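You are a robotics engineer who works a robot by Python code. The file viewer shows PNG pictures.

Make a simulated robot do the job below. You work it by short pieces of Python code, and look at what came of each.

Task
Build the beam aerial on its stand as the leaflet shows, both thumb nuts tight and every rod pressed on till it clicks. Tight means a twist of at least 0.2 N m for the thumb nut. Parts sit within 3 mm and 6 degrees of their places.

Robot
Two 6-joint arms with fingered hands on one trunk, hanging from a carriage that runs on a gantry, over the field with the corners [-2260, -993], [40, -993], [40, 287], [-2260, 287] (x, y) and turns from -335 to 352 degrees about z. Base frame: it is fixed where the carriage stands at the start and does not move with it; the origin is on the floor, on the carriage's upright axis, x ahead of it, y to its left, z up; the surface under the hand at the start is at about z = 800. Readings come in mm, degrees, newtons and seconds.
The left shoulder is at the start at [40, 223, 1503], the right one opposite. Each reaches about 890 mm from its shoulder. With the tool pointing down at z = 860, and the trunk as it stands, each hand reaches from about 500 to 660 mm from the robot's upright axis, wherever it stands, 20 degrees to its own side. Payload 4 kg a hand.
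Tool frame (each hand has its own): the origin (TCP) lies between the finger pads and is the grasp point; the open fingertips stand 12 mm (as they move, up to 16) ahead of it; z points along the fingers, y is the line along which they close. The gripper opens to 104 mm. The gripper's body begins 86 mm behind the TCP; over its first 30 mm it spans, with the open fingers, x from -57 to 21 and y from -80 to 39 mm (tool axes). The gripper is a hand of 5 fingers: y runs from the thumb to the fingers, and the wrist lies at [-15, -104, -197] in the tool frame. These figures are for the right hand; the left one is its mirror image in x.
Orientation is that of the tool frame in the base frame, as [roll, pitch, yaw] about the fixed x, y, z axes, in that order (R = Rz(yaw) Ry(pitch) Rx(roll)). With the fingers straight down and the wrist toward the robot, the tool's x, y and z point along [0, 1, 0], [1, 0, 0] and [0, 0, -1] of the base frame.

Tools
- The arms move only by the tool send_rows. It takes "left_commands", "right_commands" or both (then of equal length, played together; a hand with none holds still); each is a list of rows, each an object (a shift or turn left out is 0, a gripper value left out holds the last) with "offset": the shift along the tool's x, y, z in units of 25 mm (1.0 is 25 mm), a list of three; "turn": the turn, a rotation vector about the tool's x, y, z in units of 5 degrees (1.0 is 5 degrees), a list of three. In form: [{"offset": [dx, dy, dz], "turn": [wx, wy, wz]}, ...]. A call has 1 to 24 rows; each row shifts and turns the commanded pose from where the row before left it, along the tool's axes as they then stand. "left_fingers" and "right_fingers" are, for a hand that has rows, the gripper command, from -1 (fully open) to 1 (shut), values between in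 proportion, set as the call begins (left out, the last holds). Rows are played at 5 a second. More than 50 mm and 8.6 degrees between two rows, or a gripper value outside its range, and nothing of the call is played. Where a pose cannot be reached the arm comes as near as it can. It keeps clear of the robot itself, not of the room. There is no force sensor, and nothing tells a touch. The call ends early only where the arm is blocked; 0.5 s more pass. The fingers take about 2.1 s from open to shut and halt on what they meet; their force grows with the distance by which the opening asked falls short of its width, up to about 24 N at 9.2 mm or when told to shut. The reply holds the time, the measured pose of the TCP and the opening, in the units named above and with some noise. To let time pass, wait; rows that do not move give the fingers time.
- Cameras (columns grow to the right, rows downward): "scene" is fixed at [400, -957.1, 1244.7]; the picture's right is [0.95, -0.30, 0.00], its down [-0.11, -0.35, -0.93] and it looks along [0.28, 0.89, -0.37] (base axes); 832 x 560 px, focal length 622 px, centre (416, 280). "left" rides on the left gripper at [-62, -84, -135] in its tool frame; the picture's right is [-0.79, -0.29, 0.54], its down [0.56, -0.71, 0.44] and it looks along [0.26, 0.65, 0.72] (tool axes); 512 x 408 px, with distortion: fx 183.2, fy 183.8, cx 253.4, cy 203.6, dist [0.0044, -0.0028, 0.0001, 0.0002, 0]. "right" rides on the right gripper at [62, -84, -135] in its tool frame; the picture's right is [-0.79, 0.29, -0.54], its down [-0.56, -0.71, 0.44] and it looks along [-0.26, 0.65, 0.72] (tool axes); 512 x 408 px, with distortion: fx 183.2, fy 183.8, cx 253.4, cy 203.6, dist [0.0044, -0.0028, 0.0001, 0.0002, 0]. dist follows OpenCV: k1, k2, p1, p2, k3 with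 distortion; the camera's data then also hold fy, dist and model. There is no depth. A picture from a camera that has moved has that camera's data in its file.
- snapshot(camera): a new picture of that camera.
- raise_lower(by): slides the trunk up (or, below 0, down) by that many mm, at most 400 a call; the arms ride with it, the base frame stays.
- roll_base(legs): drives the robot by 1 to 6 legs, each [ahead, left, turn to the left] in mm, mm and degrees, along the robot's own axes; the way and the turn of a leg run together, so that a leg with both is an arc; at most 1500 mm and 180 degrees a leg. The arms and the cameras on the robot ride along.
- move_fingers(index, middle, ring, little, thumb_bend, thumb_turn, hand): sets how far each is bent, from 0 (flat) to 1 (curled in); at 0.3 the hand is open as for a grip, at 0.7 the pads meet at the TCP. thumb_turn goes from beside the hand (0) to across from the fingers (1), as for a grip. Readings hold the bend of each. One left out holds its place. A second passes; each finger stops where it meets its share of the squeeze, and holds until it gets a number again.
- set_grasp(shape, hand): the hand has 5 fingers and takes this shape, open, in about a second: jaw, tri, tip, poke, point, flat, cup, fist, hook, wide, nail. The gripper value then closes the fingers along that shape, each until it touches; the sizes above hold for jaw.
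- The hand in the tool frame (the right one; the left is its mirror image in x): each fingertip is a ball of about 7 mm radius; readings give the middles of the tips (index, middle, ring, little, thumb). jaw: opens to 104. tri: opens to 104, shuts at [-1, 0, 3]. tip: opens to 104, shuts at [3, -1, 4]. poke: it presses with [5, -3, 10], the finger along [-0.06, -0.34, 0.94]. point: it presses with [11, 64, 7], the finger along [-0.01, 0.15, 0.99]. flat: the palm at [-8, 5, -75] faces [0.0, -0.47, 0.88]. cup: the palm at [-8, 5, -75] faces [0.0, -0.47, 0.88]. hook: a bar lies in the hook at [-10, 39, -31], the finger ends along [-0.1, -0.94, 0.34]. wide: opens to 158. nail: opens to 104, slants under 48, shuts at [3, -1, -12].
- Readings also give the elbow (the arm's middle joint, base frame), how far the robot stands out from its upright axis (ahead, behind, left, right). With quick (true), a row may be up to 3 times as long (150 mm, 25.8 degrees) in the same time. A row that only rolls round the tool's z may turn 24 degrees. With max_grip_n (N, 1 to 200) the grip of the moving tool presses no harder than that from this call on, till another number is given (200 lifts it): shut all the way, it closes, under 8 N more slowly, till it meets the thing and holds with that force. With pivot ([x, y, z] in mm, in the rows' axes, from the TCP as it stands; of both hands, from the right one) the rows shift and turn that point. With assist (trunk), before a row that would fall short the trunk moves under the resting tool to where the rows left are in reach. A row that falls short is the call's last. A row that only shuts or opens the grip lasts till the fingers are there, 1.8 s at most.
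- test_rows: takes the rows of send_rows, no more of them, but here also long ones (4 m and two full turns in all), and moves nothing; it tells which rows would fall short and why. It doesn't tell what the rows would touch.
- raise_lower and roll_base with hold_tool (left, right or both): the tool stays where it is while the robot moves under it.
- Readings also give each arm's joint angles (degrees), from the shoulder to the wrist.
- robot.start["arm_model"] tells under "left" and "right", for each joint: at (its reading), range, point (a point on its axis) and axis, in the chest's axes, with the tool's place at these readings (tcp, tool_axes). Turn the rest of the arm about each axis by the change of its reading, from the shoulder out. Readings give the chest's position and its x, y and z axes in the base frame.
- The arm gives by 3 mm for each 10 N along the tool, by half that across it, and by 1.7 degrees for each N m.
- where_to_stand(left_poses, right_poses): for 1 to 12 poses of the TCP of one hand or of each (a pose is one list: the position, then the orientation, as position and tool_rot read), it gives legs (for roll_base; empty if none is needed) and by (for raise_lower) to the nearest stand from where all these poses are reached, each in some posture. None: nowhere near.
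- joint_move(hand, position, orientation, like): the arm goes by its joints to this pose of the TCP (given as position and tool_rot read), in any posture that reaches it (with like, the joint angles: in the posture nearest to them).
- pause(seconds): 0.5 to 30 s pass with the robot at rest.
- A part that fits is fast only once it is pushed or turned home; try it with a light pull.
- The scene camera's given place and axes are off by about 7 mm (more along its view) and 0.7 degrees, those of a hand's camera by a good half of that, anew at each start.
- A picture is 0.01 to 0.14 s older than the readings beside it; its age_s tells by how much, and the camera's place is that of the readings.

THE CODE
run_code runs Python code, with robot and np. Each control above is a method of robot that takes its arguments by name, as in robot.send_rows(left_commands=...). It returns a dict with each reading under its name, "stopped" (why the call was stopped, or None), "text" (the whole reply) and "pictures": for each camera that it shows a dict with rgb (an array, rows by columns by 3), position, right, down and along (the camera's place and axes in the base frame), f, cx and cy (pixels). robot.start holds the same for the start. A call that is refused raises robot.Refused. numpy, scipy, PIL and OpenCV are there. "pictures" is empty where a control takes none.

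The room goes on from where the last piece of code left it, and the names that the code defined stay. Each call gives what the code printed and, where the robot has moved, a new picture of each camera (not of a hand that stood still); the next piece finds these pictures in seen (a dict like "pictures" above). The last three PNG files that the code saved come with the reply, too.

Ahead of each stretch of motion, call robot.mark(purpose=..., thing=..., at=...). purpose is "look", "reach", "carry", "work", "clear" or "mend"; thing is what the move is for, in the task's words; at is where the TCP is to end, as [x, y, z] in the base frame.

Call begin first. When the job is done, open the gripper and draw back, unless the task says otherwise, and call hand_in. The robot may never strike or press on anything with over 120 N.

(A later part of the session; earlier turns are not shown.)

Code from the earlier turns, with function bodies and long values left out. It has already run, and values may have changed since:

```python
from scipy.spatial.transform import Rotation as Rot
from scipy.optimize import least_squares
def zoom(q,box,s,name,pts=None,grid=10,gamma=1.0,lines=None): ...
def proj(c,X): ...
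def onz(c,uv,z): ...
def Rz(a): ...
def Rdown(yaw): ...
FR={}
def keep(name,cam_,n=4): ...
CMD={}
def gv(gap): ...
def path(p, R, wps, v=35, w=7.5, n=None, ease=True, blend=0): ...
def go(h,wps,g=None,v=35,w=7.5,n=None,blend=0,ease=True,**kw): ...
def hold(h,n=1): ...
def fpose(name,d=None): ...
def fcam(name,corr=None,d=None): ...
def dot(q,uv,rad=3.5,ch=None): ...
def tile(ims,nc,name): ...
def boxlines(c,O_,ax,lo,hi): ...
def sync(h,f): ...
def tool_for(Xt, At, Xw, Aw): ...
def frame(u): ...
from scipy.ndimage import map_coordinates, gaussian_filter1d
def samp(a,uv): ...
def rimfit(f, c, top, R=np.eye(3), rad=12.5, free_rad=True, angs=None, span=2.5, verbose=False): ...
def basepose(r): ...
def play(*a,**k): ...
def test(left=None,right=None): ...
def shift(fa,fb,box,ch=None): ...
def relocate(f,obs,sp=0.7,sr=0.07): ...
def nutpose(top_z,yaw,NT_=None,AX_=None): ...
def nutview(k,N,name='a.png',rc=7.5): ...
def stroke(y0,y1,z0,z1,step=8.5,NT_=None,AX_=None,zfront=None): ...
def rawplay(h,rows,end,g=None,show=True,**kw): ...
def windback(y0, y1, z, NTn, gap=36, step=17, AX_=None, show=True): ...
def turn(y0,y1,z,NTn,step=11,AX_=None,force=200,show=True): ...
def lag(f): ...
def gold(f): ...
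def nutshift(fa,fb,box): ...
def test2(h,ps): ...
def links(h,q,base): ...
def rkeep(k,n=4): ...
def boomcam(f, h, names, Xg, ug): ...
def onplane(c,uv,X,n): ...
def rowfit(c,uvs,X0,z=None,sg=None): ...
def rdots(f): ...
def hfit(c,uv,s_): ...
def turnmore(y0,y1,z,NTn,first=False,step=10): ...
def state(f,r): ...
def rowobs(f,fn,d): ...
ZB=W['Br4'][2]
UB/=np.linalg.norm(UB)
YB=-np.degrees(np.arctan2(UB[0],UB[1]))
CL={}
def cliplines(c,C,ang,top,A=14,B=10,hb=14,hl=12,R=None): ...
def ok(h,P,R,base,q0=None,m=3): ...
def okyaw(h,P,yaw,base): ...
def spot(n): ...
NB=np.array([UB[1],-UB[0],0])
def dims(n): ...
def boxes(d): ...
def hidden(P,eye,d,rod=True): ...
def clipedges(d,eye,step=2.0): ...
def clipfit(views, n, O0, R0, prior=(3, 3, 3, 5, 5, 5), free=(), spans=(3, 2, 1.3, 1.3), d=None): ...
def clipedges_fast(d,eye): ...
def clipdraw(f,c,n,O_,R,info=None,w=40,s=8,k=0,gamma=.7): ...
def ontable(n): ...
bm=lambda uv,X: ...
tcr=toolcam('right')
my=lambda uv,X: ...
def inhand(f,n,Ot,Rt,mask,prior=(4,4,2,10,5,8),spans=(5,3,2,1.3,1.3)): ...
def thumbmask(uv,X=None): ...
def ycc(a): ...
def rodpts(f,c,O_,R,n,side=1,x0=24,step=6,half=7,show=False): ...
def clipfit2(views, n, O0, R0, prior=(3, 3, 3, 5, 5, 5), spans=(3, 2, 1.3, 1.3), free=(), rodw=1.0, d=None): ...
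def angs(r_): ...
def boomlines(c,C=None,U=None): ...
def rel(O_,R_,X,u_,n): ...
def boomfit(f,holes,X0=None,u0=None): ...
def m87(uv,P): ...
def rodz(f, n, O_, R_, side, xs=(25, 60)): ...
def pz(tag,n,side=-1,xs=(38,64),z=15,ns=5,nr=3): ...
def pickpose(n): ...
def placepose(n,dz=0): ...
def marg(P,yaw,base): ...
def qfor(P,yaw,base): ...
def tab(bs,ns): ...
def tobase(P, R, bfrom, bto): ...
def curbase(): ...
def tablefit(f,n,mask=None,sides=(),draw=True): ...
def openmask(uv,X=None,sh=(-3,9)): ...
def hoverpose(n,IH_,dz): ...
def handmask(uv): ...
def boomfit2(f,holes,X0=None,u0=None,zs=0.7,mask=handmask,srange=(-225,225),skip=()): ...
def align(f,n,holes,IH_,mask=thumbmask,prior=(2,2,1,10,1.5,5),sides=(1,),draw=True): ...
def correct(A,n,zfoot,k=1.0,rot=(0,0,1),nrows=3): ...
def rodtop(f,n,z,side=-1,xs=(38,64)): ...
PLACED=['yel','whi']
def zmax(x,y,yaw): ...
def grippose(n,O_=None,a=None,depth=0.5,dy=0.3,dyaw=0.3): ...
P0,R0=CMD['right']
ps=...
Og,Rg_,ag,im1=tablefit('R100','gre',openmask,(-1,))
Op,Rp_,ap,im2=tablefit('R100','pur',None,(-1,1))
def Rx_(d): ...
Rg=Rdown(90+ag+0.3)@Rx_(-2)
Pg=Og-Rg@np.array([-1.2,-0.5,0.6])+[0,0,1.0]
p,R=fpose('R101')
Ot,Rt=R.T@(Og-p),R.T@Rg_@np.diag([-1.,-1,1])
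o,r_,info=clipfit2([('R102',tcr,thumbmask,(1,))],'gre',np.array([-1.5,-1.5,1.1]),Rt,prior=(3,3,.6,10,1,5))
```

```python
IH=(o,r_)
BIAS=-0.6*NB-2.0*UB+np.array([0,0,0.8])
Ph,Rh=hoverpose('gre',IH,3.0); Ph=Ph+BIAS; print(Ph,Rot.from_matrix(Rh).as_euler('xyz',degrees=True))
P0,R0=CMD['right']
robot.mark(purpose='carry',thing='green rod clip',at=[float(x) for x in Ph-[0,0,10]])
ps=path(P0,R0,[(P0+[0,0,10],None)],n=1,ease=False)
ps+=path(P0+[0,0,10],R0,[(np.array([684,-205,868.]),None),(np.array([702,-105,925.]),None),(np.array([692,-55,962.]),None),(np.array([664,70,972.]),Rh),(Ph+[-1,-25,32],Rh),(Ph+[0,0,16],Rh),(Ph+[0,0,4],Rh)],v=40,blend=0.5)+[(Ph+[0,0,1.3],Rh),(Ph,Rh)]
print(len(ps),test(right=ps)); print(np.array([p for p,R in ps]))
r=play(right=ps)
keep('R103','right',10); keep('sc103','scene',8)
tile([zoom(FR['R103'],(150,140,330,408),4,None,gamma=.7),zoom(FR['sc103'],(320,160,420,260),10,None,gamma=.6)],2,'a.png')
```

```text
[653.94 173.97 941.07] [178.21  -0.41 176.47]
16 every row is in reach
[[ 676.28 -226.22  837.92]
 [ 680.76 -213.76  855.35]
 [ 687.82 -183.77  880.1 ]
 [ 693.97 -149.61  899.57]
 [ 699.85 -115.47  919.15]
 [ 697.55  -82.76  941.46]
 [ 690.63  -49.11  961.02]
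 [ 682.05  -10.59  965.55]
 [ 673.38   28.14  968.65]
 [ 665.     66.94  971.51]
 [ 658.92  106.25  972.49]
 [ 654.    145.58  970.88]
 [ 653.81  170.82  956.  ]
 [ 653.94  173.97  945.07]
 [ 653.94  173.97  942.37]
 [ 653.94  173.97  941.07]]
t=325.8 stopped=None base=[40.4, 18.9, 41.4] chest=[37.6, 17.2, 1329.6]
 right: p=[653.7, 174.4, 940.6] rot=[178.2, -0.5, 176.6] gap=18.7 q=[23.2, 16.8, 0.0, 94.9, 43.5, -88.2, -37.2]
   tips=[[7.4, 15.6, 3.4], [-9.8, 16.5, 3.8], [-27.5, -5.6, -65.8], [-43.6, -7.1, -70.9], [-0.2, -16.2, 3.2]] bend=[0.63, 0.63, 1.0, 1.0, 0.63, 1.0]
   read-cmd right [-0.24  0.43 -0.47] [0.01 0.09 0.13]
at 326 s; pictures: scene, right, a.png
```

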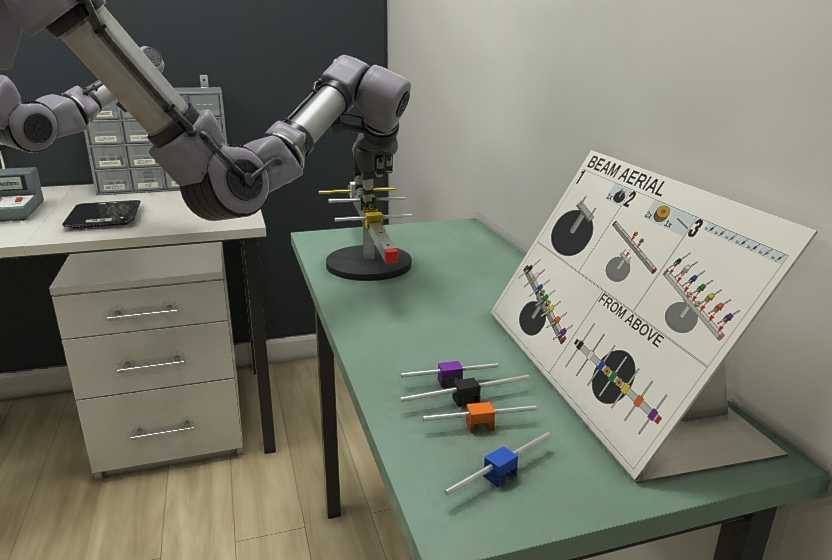

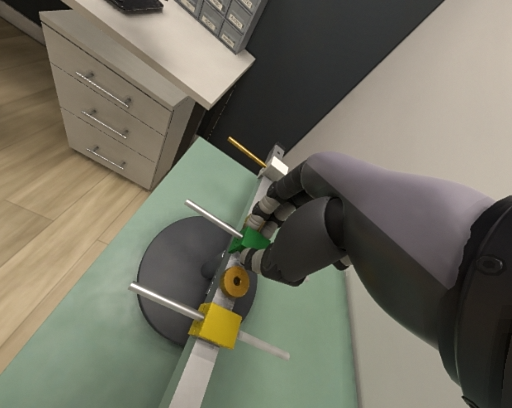

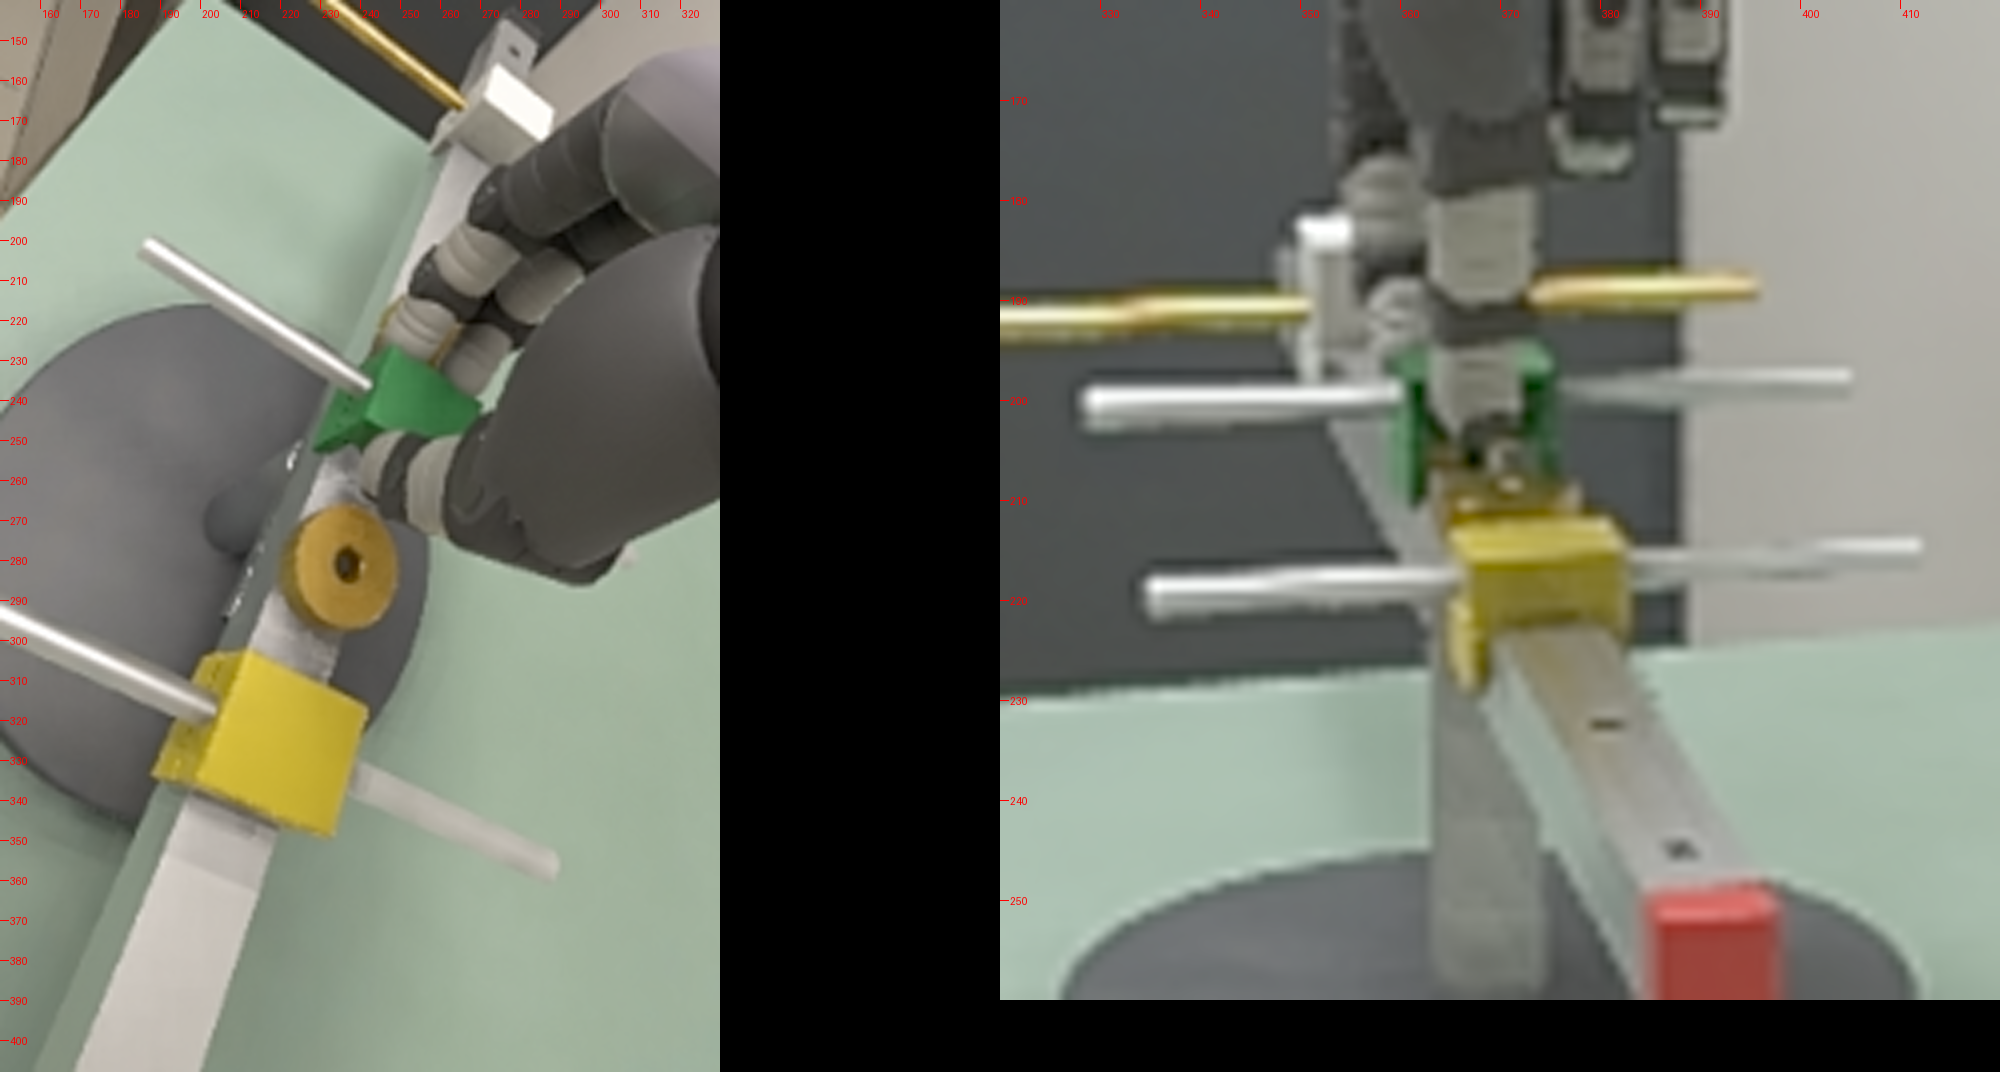

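```python
def nutpos(f,X,u_,s0,zt=13.7):
    # centre of the nut's top rim, relative to the fitted boom: (N,U,radius)
    c=fcam(f); a=FR[f]['f32']; N=np.cross(u_,[0,0,1.]); N/=np.linalg.norm(N); v=np.array([0,0,12.5]); th=np.linspace(0,2*np.pi,60,endpoint=False)
    def P(v,th): return X+u_*(s0+v[1])+N*v[0]+[0,0,zt]+v[2]*(np.cos(th)[:,None]*N+np.sin(th)[:,None]*u_)
    for span in (3,1.5,1.2):
        uv=proj(c,P(v,th)); nr=uv-proj(c,P(v*[1,1,.99],th)); t=proj(c,P(v,th+.01))-uv; t/=np.linalg.norm(t,axis=1)[:,None]; nr=np.c_[-t[:,1],t[:,0]]
        vis=~handmask(uv)&(uv[:,1]<402); idx=np.where(vis)[0]; ts=np.arange(-span-.5,span+.51,.1); q=uv[idx,None,:]+ts[None,:,None]*nr[idx,None,:]
        pr=np.stack([np.sqrt(np.clip(map_coordinates(a[...,k_],[q[...,1]-.5,q[...,0]-.5],order=1,mode='nearest'),0,None)) for k_ in range(3)],-1)
        g=np.linalg.norm(np.gradient(gaussian_filter1d(pr,4,axis=1),axis=1),axis=2)*np.exp(-.5*(ts/(1.5*span))**2)
        kk=g[:,5:-5].argmax(1)+5; good=(kk>5)&(kk<len(ts)-6); m=uv[idx[good]]+ts[kk[good],None]*nr[idx[good]]
        v=least_squares(lambda v:np.r_[((proj(c,P(v,th[idx[good]]))-m)*nr[idx[good]]).sum(1)/.4,(v[2]-12.5)/.5],v,loss='cauchy').x
    return v
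PL=PLACED
PLACED=[]
for f in ['R84','R85','R87']:
    X,u_,bi=boomfit2(f,['r4'],skip=('yel',)); print(f,nutpos(f,X,u_,-34),nutpos(f,X,u_,34))
PLACED=['yel']
for f in ['R94','R96']:
    X,u_,bi=boomfit2(f,['r5'],skip=('whi',)); print(f,nutpos(f,X,u_,34))
PLACED=PL
A=align('R103','gre',[],IH)
print('nut',nutpos('R103',A['X'],A['u'],-34))
Oy,Ry,inf=clipfit2([('R103',fcam('R103'),None,(1,))],'yel',A['X']-68*A['u']+[0,0,13.7],Rz(YB),prior=(2,3,.3,1,1,2)); print('yellow',rel(Oy,Ry,A['X'],A['u'],'yel'))
uv=dot(FR['R103'],proj(fcam('R103'),A['X']+204*A['u']),2.3); print('r7',(onz(fcam('R103'),uv,A['X'][2])-A['X']-204*A['u'])@np.c_[NB,UB])
```

```text
R84 [-0.24  0.12 12.69] [ 0.56 -0.41 12.53]
R85 [-0.73  0.35 12.31] [ 0.43 -0.52 12.36]
R87 [-0.18 -0.34 12.95] [ 0.53 -0.58 12.39]
R94 [ 0.55  0.12 12.5 ]
R96 [ 0.59  0.07 12.51]
R103 pose-cmd [-1.08 -0.11 -0.53] boom [-0.99 -0.01  0.02] -3.92 w 0.06 rms 0.29 57 holes []
  in hand [-2.32 -0.61  1.22] [ 1.57 -0.26  0.51] rms 0.41 41 2 
   {'top': array([-0.68, -2.47, 28.95]), 'foot': array([-0.84, -2.37,  3.15]), 'ang': array([ 0.22,  0.35, -0.01])}
nut [-0.36 -2.2  12.66]
yellow {'top': array([-0.25, -2.16, 13.7 ]), 'foot': array([ -0.38,  -1.65, -12.09]), 'ang': array([1.15, 0.27, 0.7 ])}
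r7 [ 0.48 -3.04]
at 326 s; pictures: b.png
```

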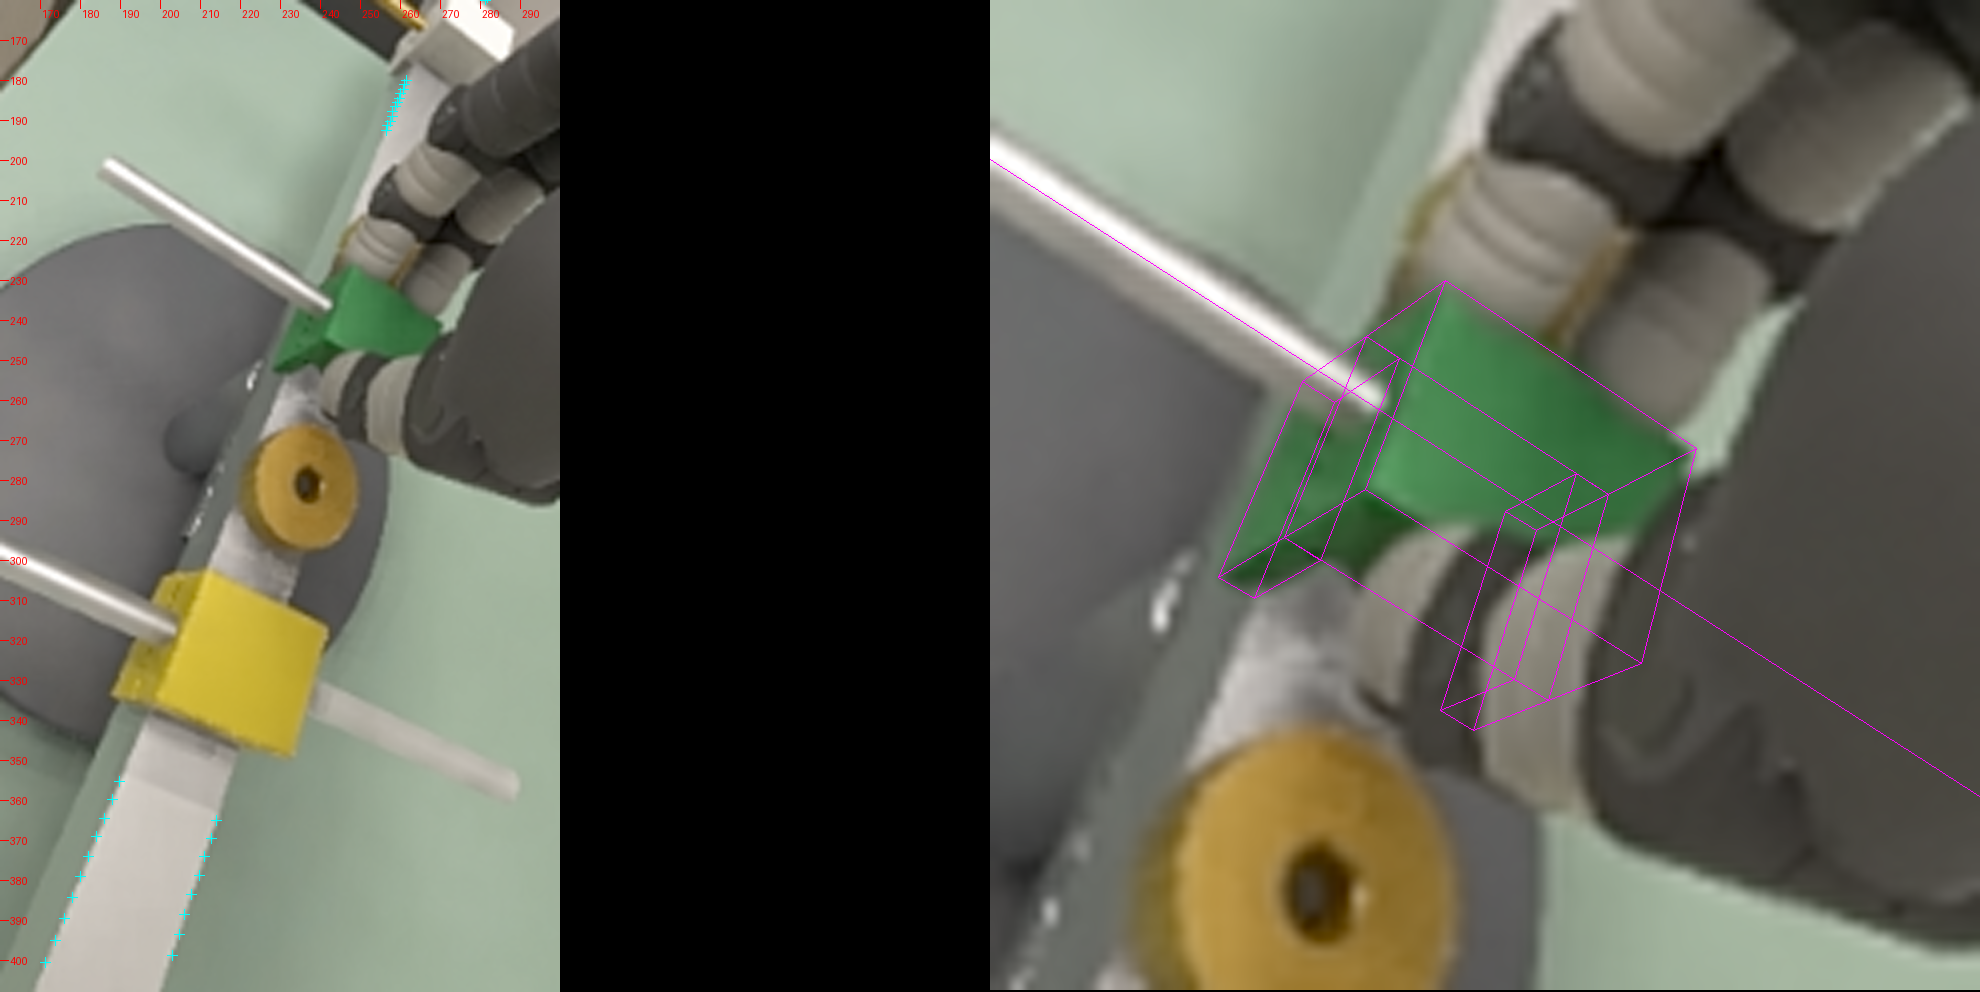

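```python
def align2(f,n,IH_,snut):
    A=align(f,n,[],IH_,draw=False); v=nutpos(f,A['X'],A['u'],snut)
    A['foot'][1]-=v[1]; A['top'][1]-=v[1]; print('   by nut',v,'foot',A['foot'],'top',A['top']); return A
P0,R0=CMD['right']
r=go('right',[(P0+0.75*NB+0.2*UB+[0,0,-2.4],None)],n=2)
keep('R104','right',10)
A=align2('R104','gre',(A['o'],A['r']),-34)
```

```text
t=326.5 stopped=None base=[40.4, 18.9, 41.4] chest=[37.7, 17.2, 1329.6]
 right: p=[654.4, 176.9, 937.4] rot=[178.2, -0.5, 176.6] gap=18.7 q=[23.4, 16.7, 0.0, 94.2, 43.4, -87.8, -37.6]
   tips=[[7.4, 15.6, 3.4], [-9.8, 16.5, 3.8], [-27.5, -5.6, -65.8], [-43.6, -7.1, -70.9], [-0.2, -16.2, 3.2]] bend=[0.63, 0.63, 1.0, 1.0, 0.63, 1.0]
   read-cmd right [-0.3   2.78 -1.27] [0.01 0.09 0.13]
R104 pose-cmd [-0.7   1.1  -0.65] boom [-1.3  -0.57  0.01] -3.96 w -0.01 rms 0.21 72 holes []
  in hand [-2.34 -0.66  1.28] [ 1.06 -0.13  0.32] rms 0.36 40 1 
   {'top': array([ 0.69, -0.51, 26.38]), 'foot': array([ 0.49, -0.18,  0.58]), 'ang': array([0.74, 0.44, 0.19])}
   by nut [-0.26 -1.31 12.51] foot [0.49 1.12 0.58] top [ 0.69  0.79 26.38]
at 326 s; pictures: scene
```

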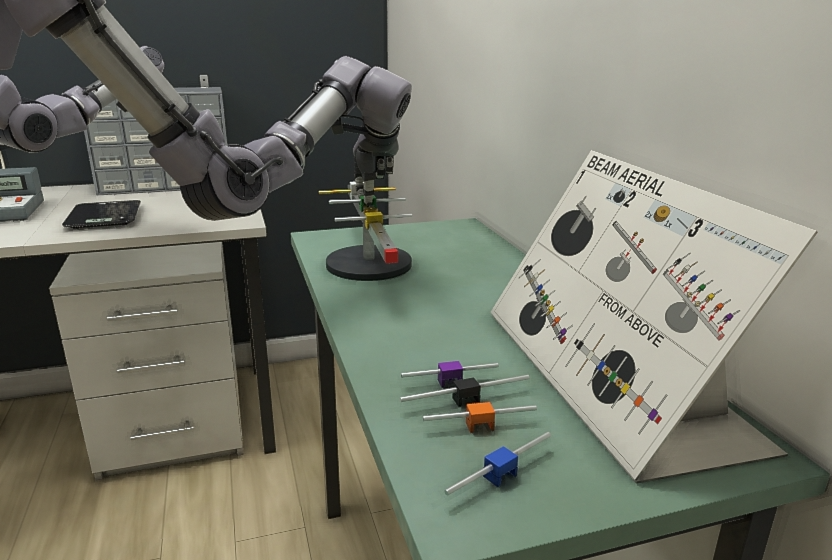

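```python
P0,R0=CMD['right']
P1=P0-0.3*NB-0.6*UB+[0,0,-0.3]
ps=[(P1,R0)]+path(P1,R0,[(P1+[0,0,-6.6],None)],n=4)
r=play(right=ps)
keep('R105','right',10); keep('sc105','scene',6)
A=align2('R105','gre',(A['o'],A['r']),-34)
print([rodtop(f,'gre',z) for f,z in [('sc103',29),('sc105',20)]])
tile([zoom(FR['R105'],(210,210,290,300),10,None,gamma=.7),zoom(FR['sc105'],(348,185,388,225),21,None,gamma=.7)],2,'a.png')
```

```text
t=327.7 stopped=None base=[40.4, 18.9, 41.4] chest=[37.7, 17.3, 1329.7]
 right: p=[653.6, 173.7, 931.7] rot=[178.2, -0.4, 176.7] gap=18.7 q=[22.9, 16.7, 0.0, 93.7, 43.4, -87.0, -38.2]
   tips=[[7.4, 15.6, 3.4], [-9.8, 16.5, 3.8], [-27.5, -5.6, -65.8], [-43.6, -7.1, -70.9], [-0.9, -15.1, 2.9]] bend=[0.63, 0.63, 1.0, 1.0, 0.63, 1.0]
   read-cmd right [-0.76  0.16 -0.07] [ 0.01 -0.01  0.23]
R105 pose-cmd [-0.47  0.32 -0.33] boom [-1.21 -4.17  0.05] -3.84 w -0.01 rms 0.4 70 holes []
  in hand [-2.34 -0.73  1.32] [ 1.6  -0.23  0.68] rms 0.36 41 1 
   {'top': array([ 0.59,  1.65, 19.71]), 'foot': array([ 0.46,  1.75, -6.09]), 'ang': array([ 0.22,  0.3 , -0.22])}
   by nut [-0.22  1.86 12.54] foot [ 0.46 -0.11 -6.09] top [ 0.59 -0.2  19.71]
[np.float64(30.51), np.float64(21.66)]
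at 328 s; pictures: scene, right, a.png
```

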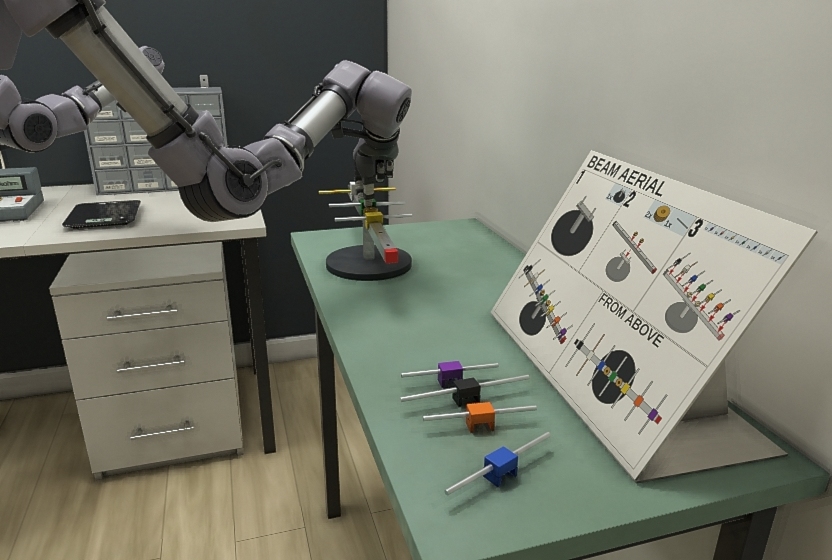

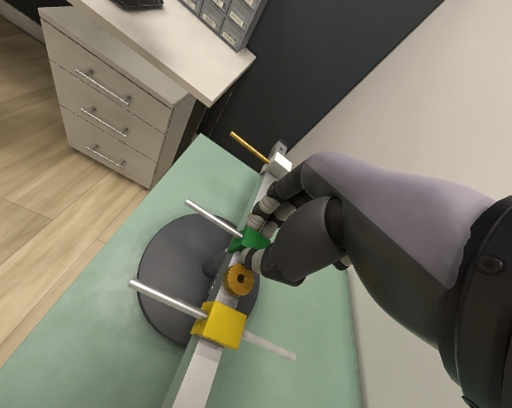

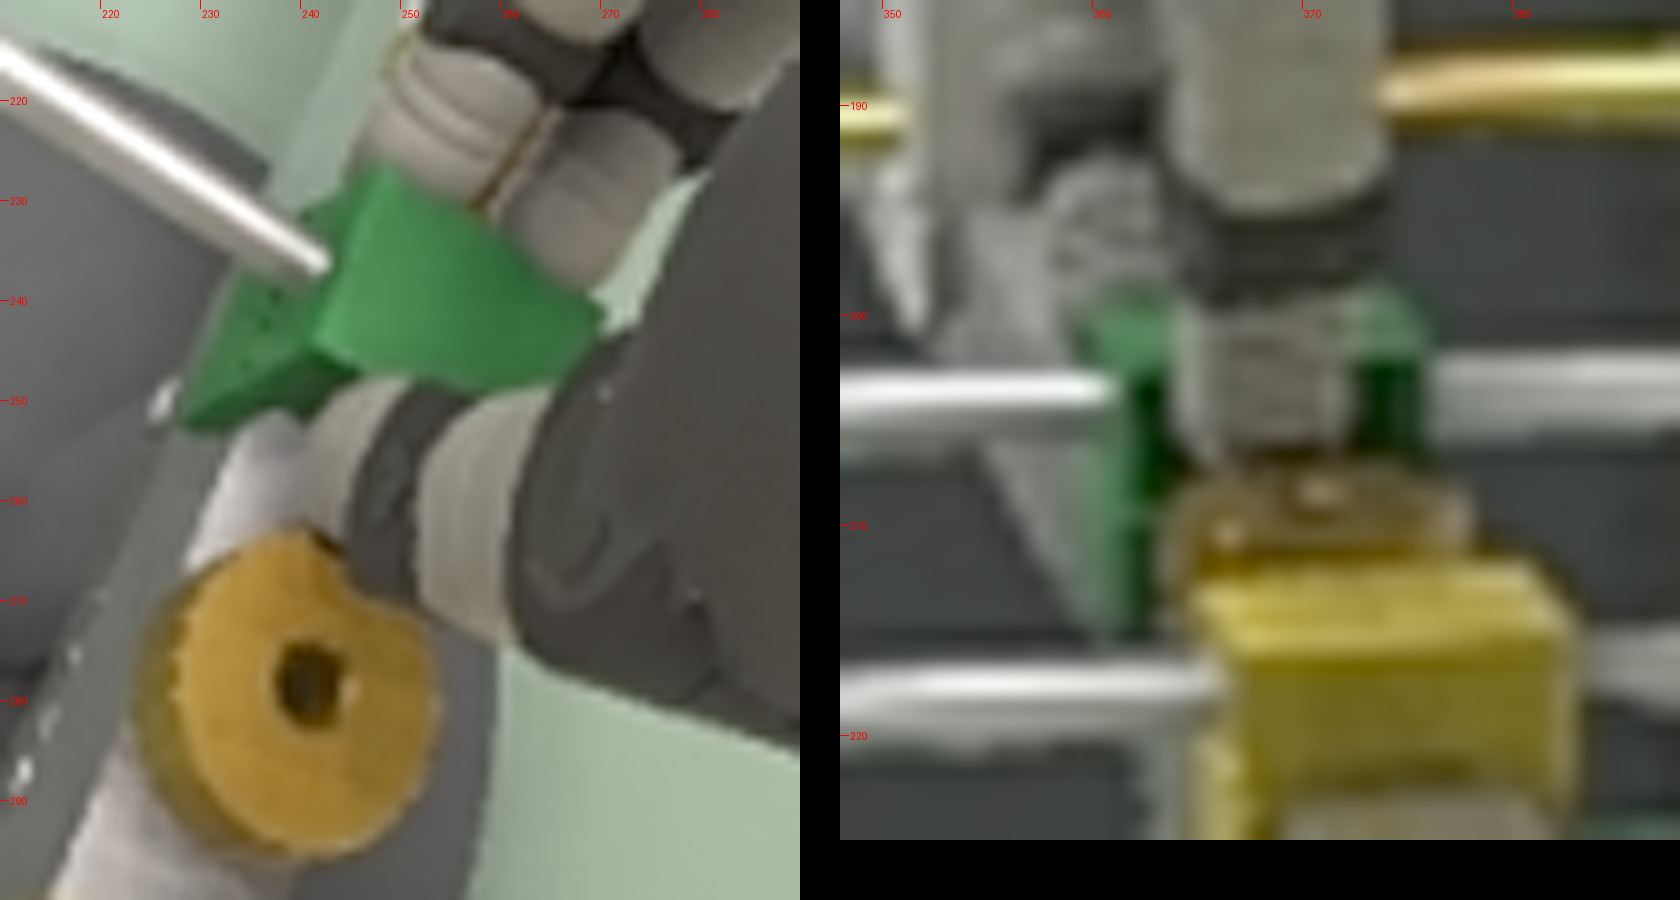

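```python
P0,R0=CMD['right']; Rp=Rdown(90+YB)
robot.mark(purpose='work',thing='green rod clip',at=[float(x) for x in spot('gre')+[0,0,24]])
ps=hold('right',1)+[(P0+[0,0,1.2],R0)]+path(P0+[0,0,1.2],R0,[(P0+0.7*NB+[0,0,12.5],Rp)],n=3)
r=play(right=ps,rf=gv(24.5))
keep('sc106','scene',6); keep('R106','right',4); print('loose',rodtop('sc106','gre',16))
tile([zoom(FR['R106'],(200,210,290,300),10,None,gamma=.7),zoom(FR['sc106'],(348,185,388,225),21,None,gamma=.7)],2,'a.png')
```

```text
t=329.6 stopped=None base=[40.4, 18.9, 41.4] chest=[37.8, 17.3, 1329.6]
 right: p=[654.3, 173.8, 944.6] rot=[-179.9, -0.1, 176.5] gap=24.3 q=[24.5, 15.7, 0.0, 94.4, 41.0, -90.4, -37.2]
   tips=[[6.5, 19.4, 4.2], [-10.0, 19.1, 4.5], [-26.3, -6.9, -58.7], [-42.3, -9.8, -64.1], [0.2, -20.2, 2.7]] bend=[0.61, 0.61, 0.97, 0.97, 0.61, 1.0]
   read-cmd right [-0.76  0.31  0.33] [-0.09  0.11  0.32]
loose 15.22
at 330 s; pictures: scene, right, a.png
```

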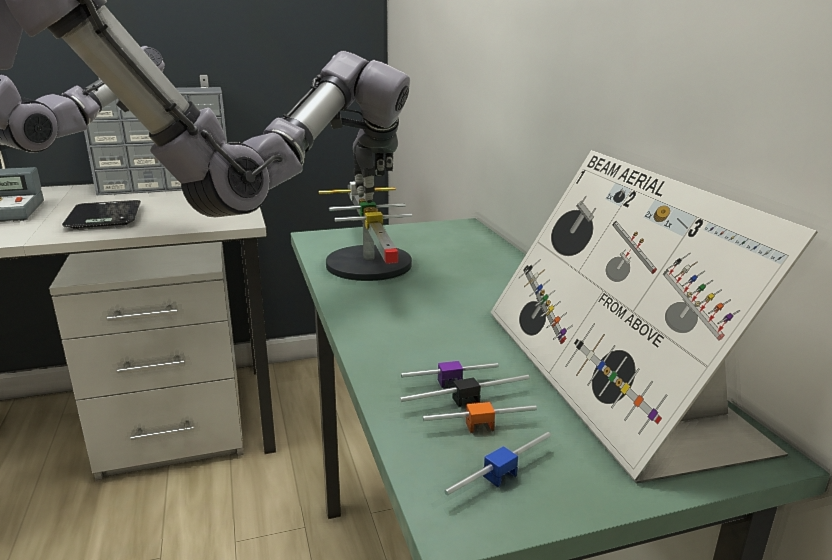

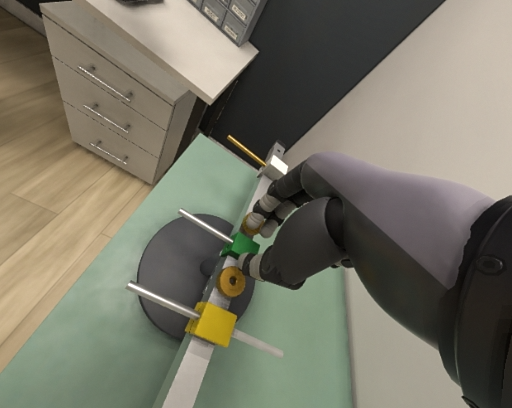

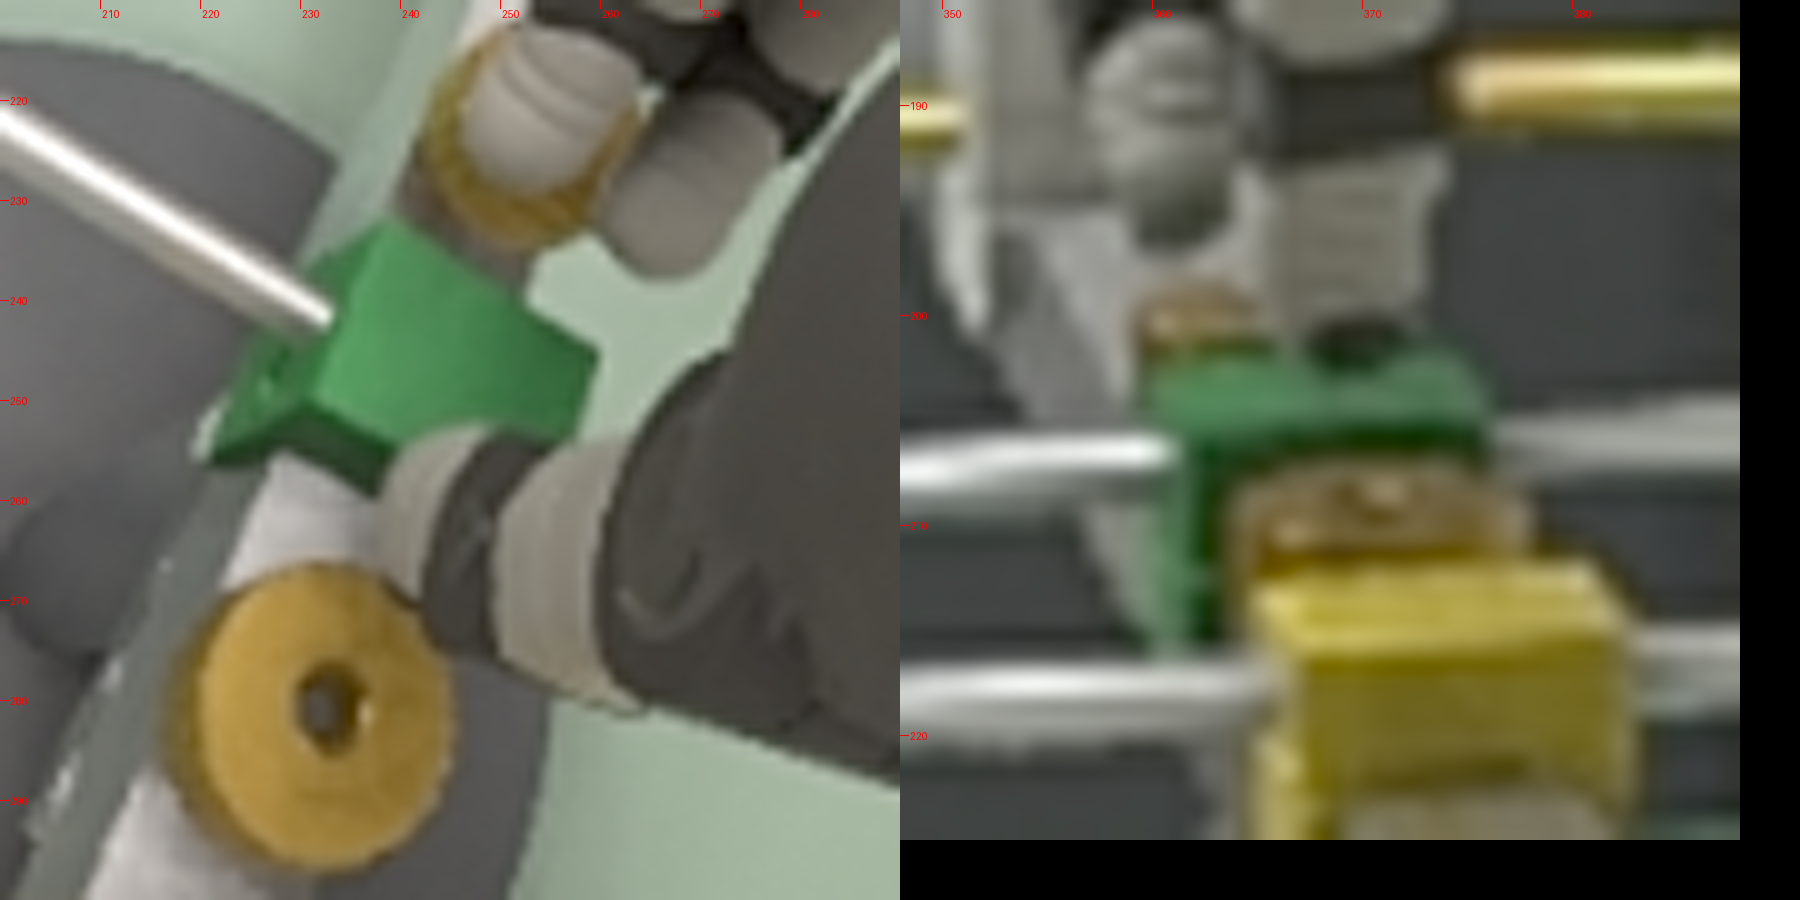

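```python
P0,R0=CMD['right']; Pp=P0.copy(); Pp[2]=930.5
ps=hold('right',2)+path(P0,R0,[(Pp,R0)],n=6)
r=play(right=ps,rf=1,max_grip_n=20)
keep('sc107','scene',5); keep('R107','right',3)
print('pressed',rodtop('sc107','gre',15),[ (rodtop(f,'gre',15,1,(45,64))) for f in ['sc106','sc107']],fpose('R107')[0][2]-ZB)
tile([zoom(FR['sc106'],(320,185,420,225),16,None,gamma=.7),zoom(FR['sc107'],(320,185,420,225),16,None,gamma=.7)],1,'a.png')
```

```text
t=332.5 stopped=None base=[40.4, 18.9, 41.4] chest=[38.0, 17.3, 1329.7]
 right: p=[654.5, 176.3, 935.7] rot=[179.8, -0.1, 176.5] gap=0.1 q=[23.9, 15.6, 0.0, 93.6, 41.0, -88.9, -38.1]
   tips=[[6.2, 4.2, 4.5], [-10.2, 0.9, 2.0], [-26.7, -3.7, -66.2], [-42.8, -6.3, -70.8], [-1.4, -2.7, 1.7]] bend=[0.7, 0.72, 1.0, 1.0, 0.7, 1.0]
   read-cmd right [-0.56  2.81  5.2 ] [0.21 0.09 0.32]
pressed 14.3 [np.float64(16.23), np.float64(14.61)] 25.226847821224737
at 333 s; pictures: scene, right, a.png
```

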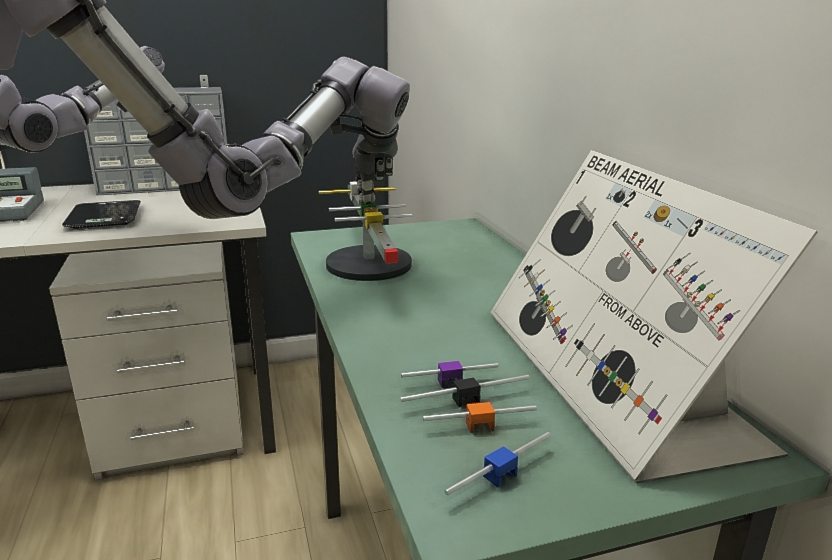

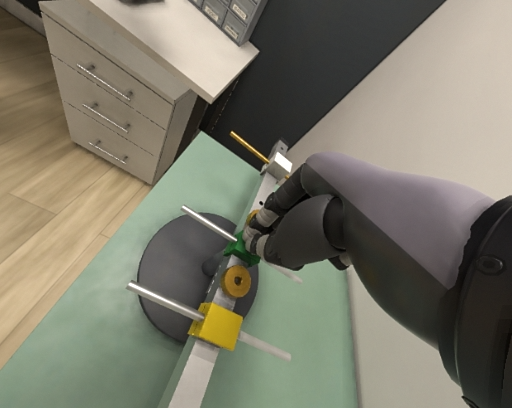

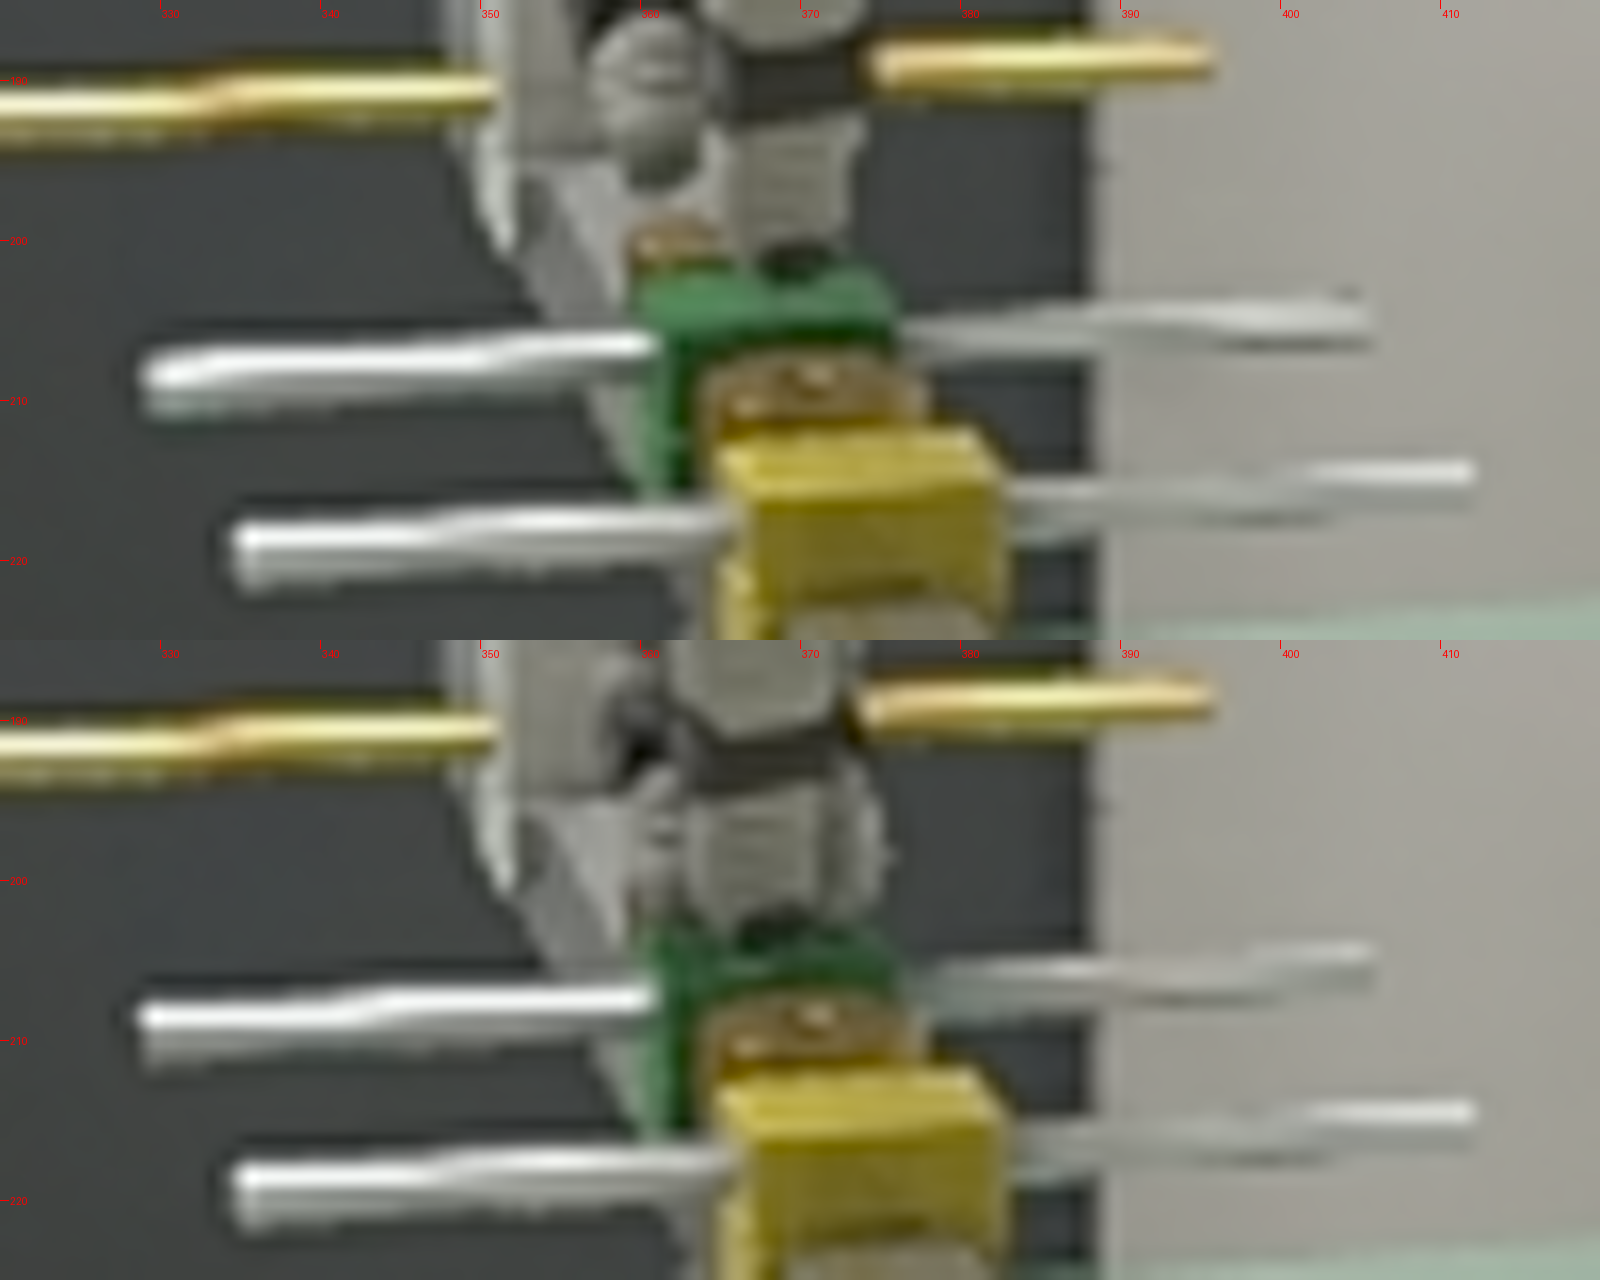

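```python
PLACED=['yel','whi','gre']
P0,R0=CMD['right']
Pg,Rg=grippose('pur',dy=-1.2)
robot.mark(purpose='clear',thing='green rod clip',at=[float(x) for x in P0+[0,0,30]])
r=play(right=path(P0,R0,[(P0+[0,0,22],None)],n=2,ease=False),show=())
robot.mark(purpose='reach',thing='purple rod clip',at=[float(x) for x in Pg])
P0,R0=CMD['right']
ps=path(P0,R0,[(np.array([660,135,964.]),None),(np.array([670,50,964.]),None),(np.array([694,-55,955.]),None),(np.array([704,-100,928.]),Rg),(np.array([690,-200,880.]),Rg),(Pg+[6,16,30],Rg),(Pg+[0,0,26],Rg)],v=42,blend=0.5)
print(len(ps),test(right=ps))
r=play(right=ps,rf=gv(28.5),max_grip_n=12)
keep('R108','right',8); keep('sc108','scene',8)
Op,Rp_,ap,im1=tablefit('R108','pur',openmask,(-1,))
Ob,Rb_,ab,im2=tablefit('R108','bla',None,(-1,1))
tile([im1,im2],2,'a.png')
print('green',rodtop('sc108','gre',14),rodtop('sc108','gre',14,1,(45,64)),'white',rodtop('sc108','whi',24),'yellow',rodtop('sc108','yel',14),rodtop('sc108','yel',14,1,(45,64)))
```

```text
t=333.5 stopped=None base=[40.5, 18.9, 41.4] chest=[37.6, 17.1, 1329.6]
   read-cmd right [-1.06  1.71  0.3 ] [-0.    0.    0.32]
13 every row is in reach
t=338.2 stopped=None base=[40.4, 18.9, 41.4] chest=[37.6, 17.3, 1329.6]
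 right: p=[656.6, -283.0, 854.6] rot=[-179.8, 0.1, 176.0] gap=27.6 q=[-39.4, 83.1, 0.0, 70.8, 147.9, -48.2, -102.3]
   tips=[[8.1, 21.9, 3.9], [-10.3, 21.1, 3.7], [-25.7, -7.7, -54.4], [-41.6, -9.4, -61.8], [-0.4, -21.3, 2.8]] bend=[0.59, 0.59, 0.95, 0.96, 0.6, 1.0]
   read-cmd right [0.18 2.58 1.8 ] [-0.21 -0.09  0.15]
pur [ 658.03 -286.8   826.06] -4.81 was [ 657.53 -286.86  826.3 ] -4.45 rms 0.29 53 6
bla [ 662.98 -332.97  824.9 ] 1.68 was [ 664.38 -331.57  826.3 ] 1.82 rms 0.32 77 15
green 14.39 14.62 white 24.21 yellow 13.81 15.36
at 338 s; pictures: scene, right, a.png
```

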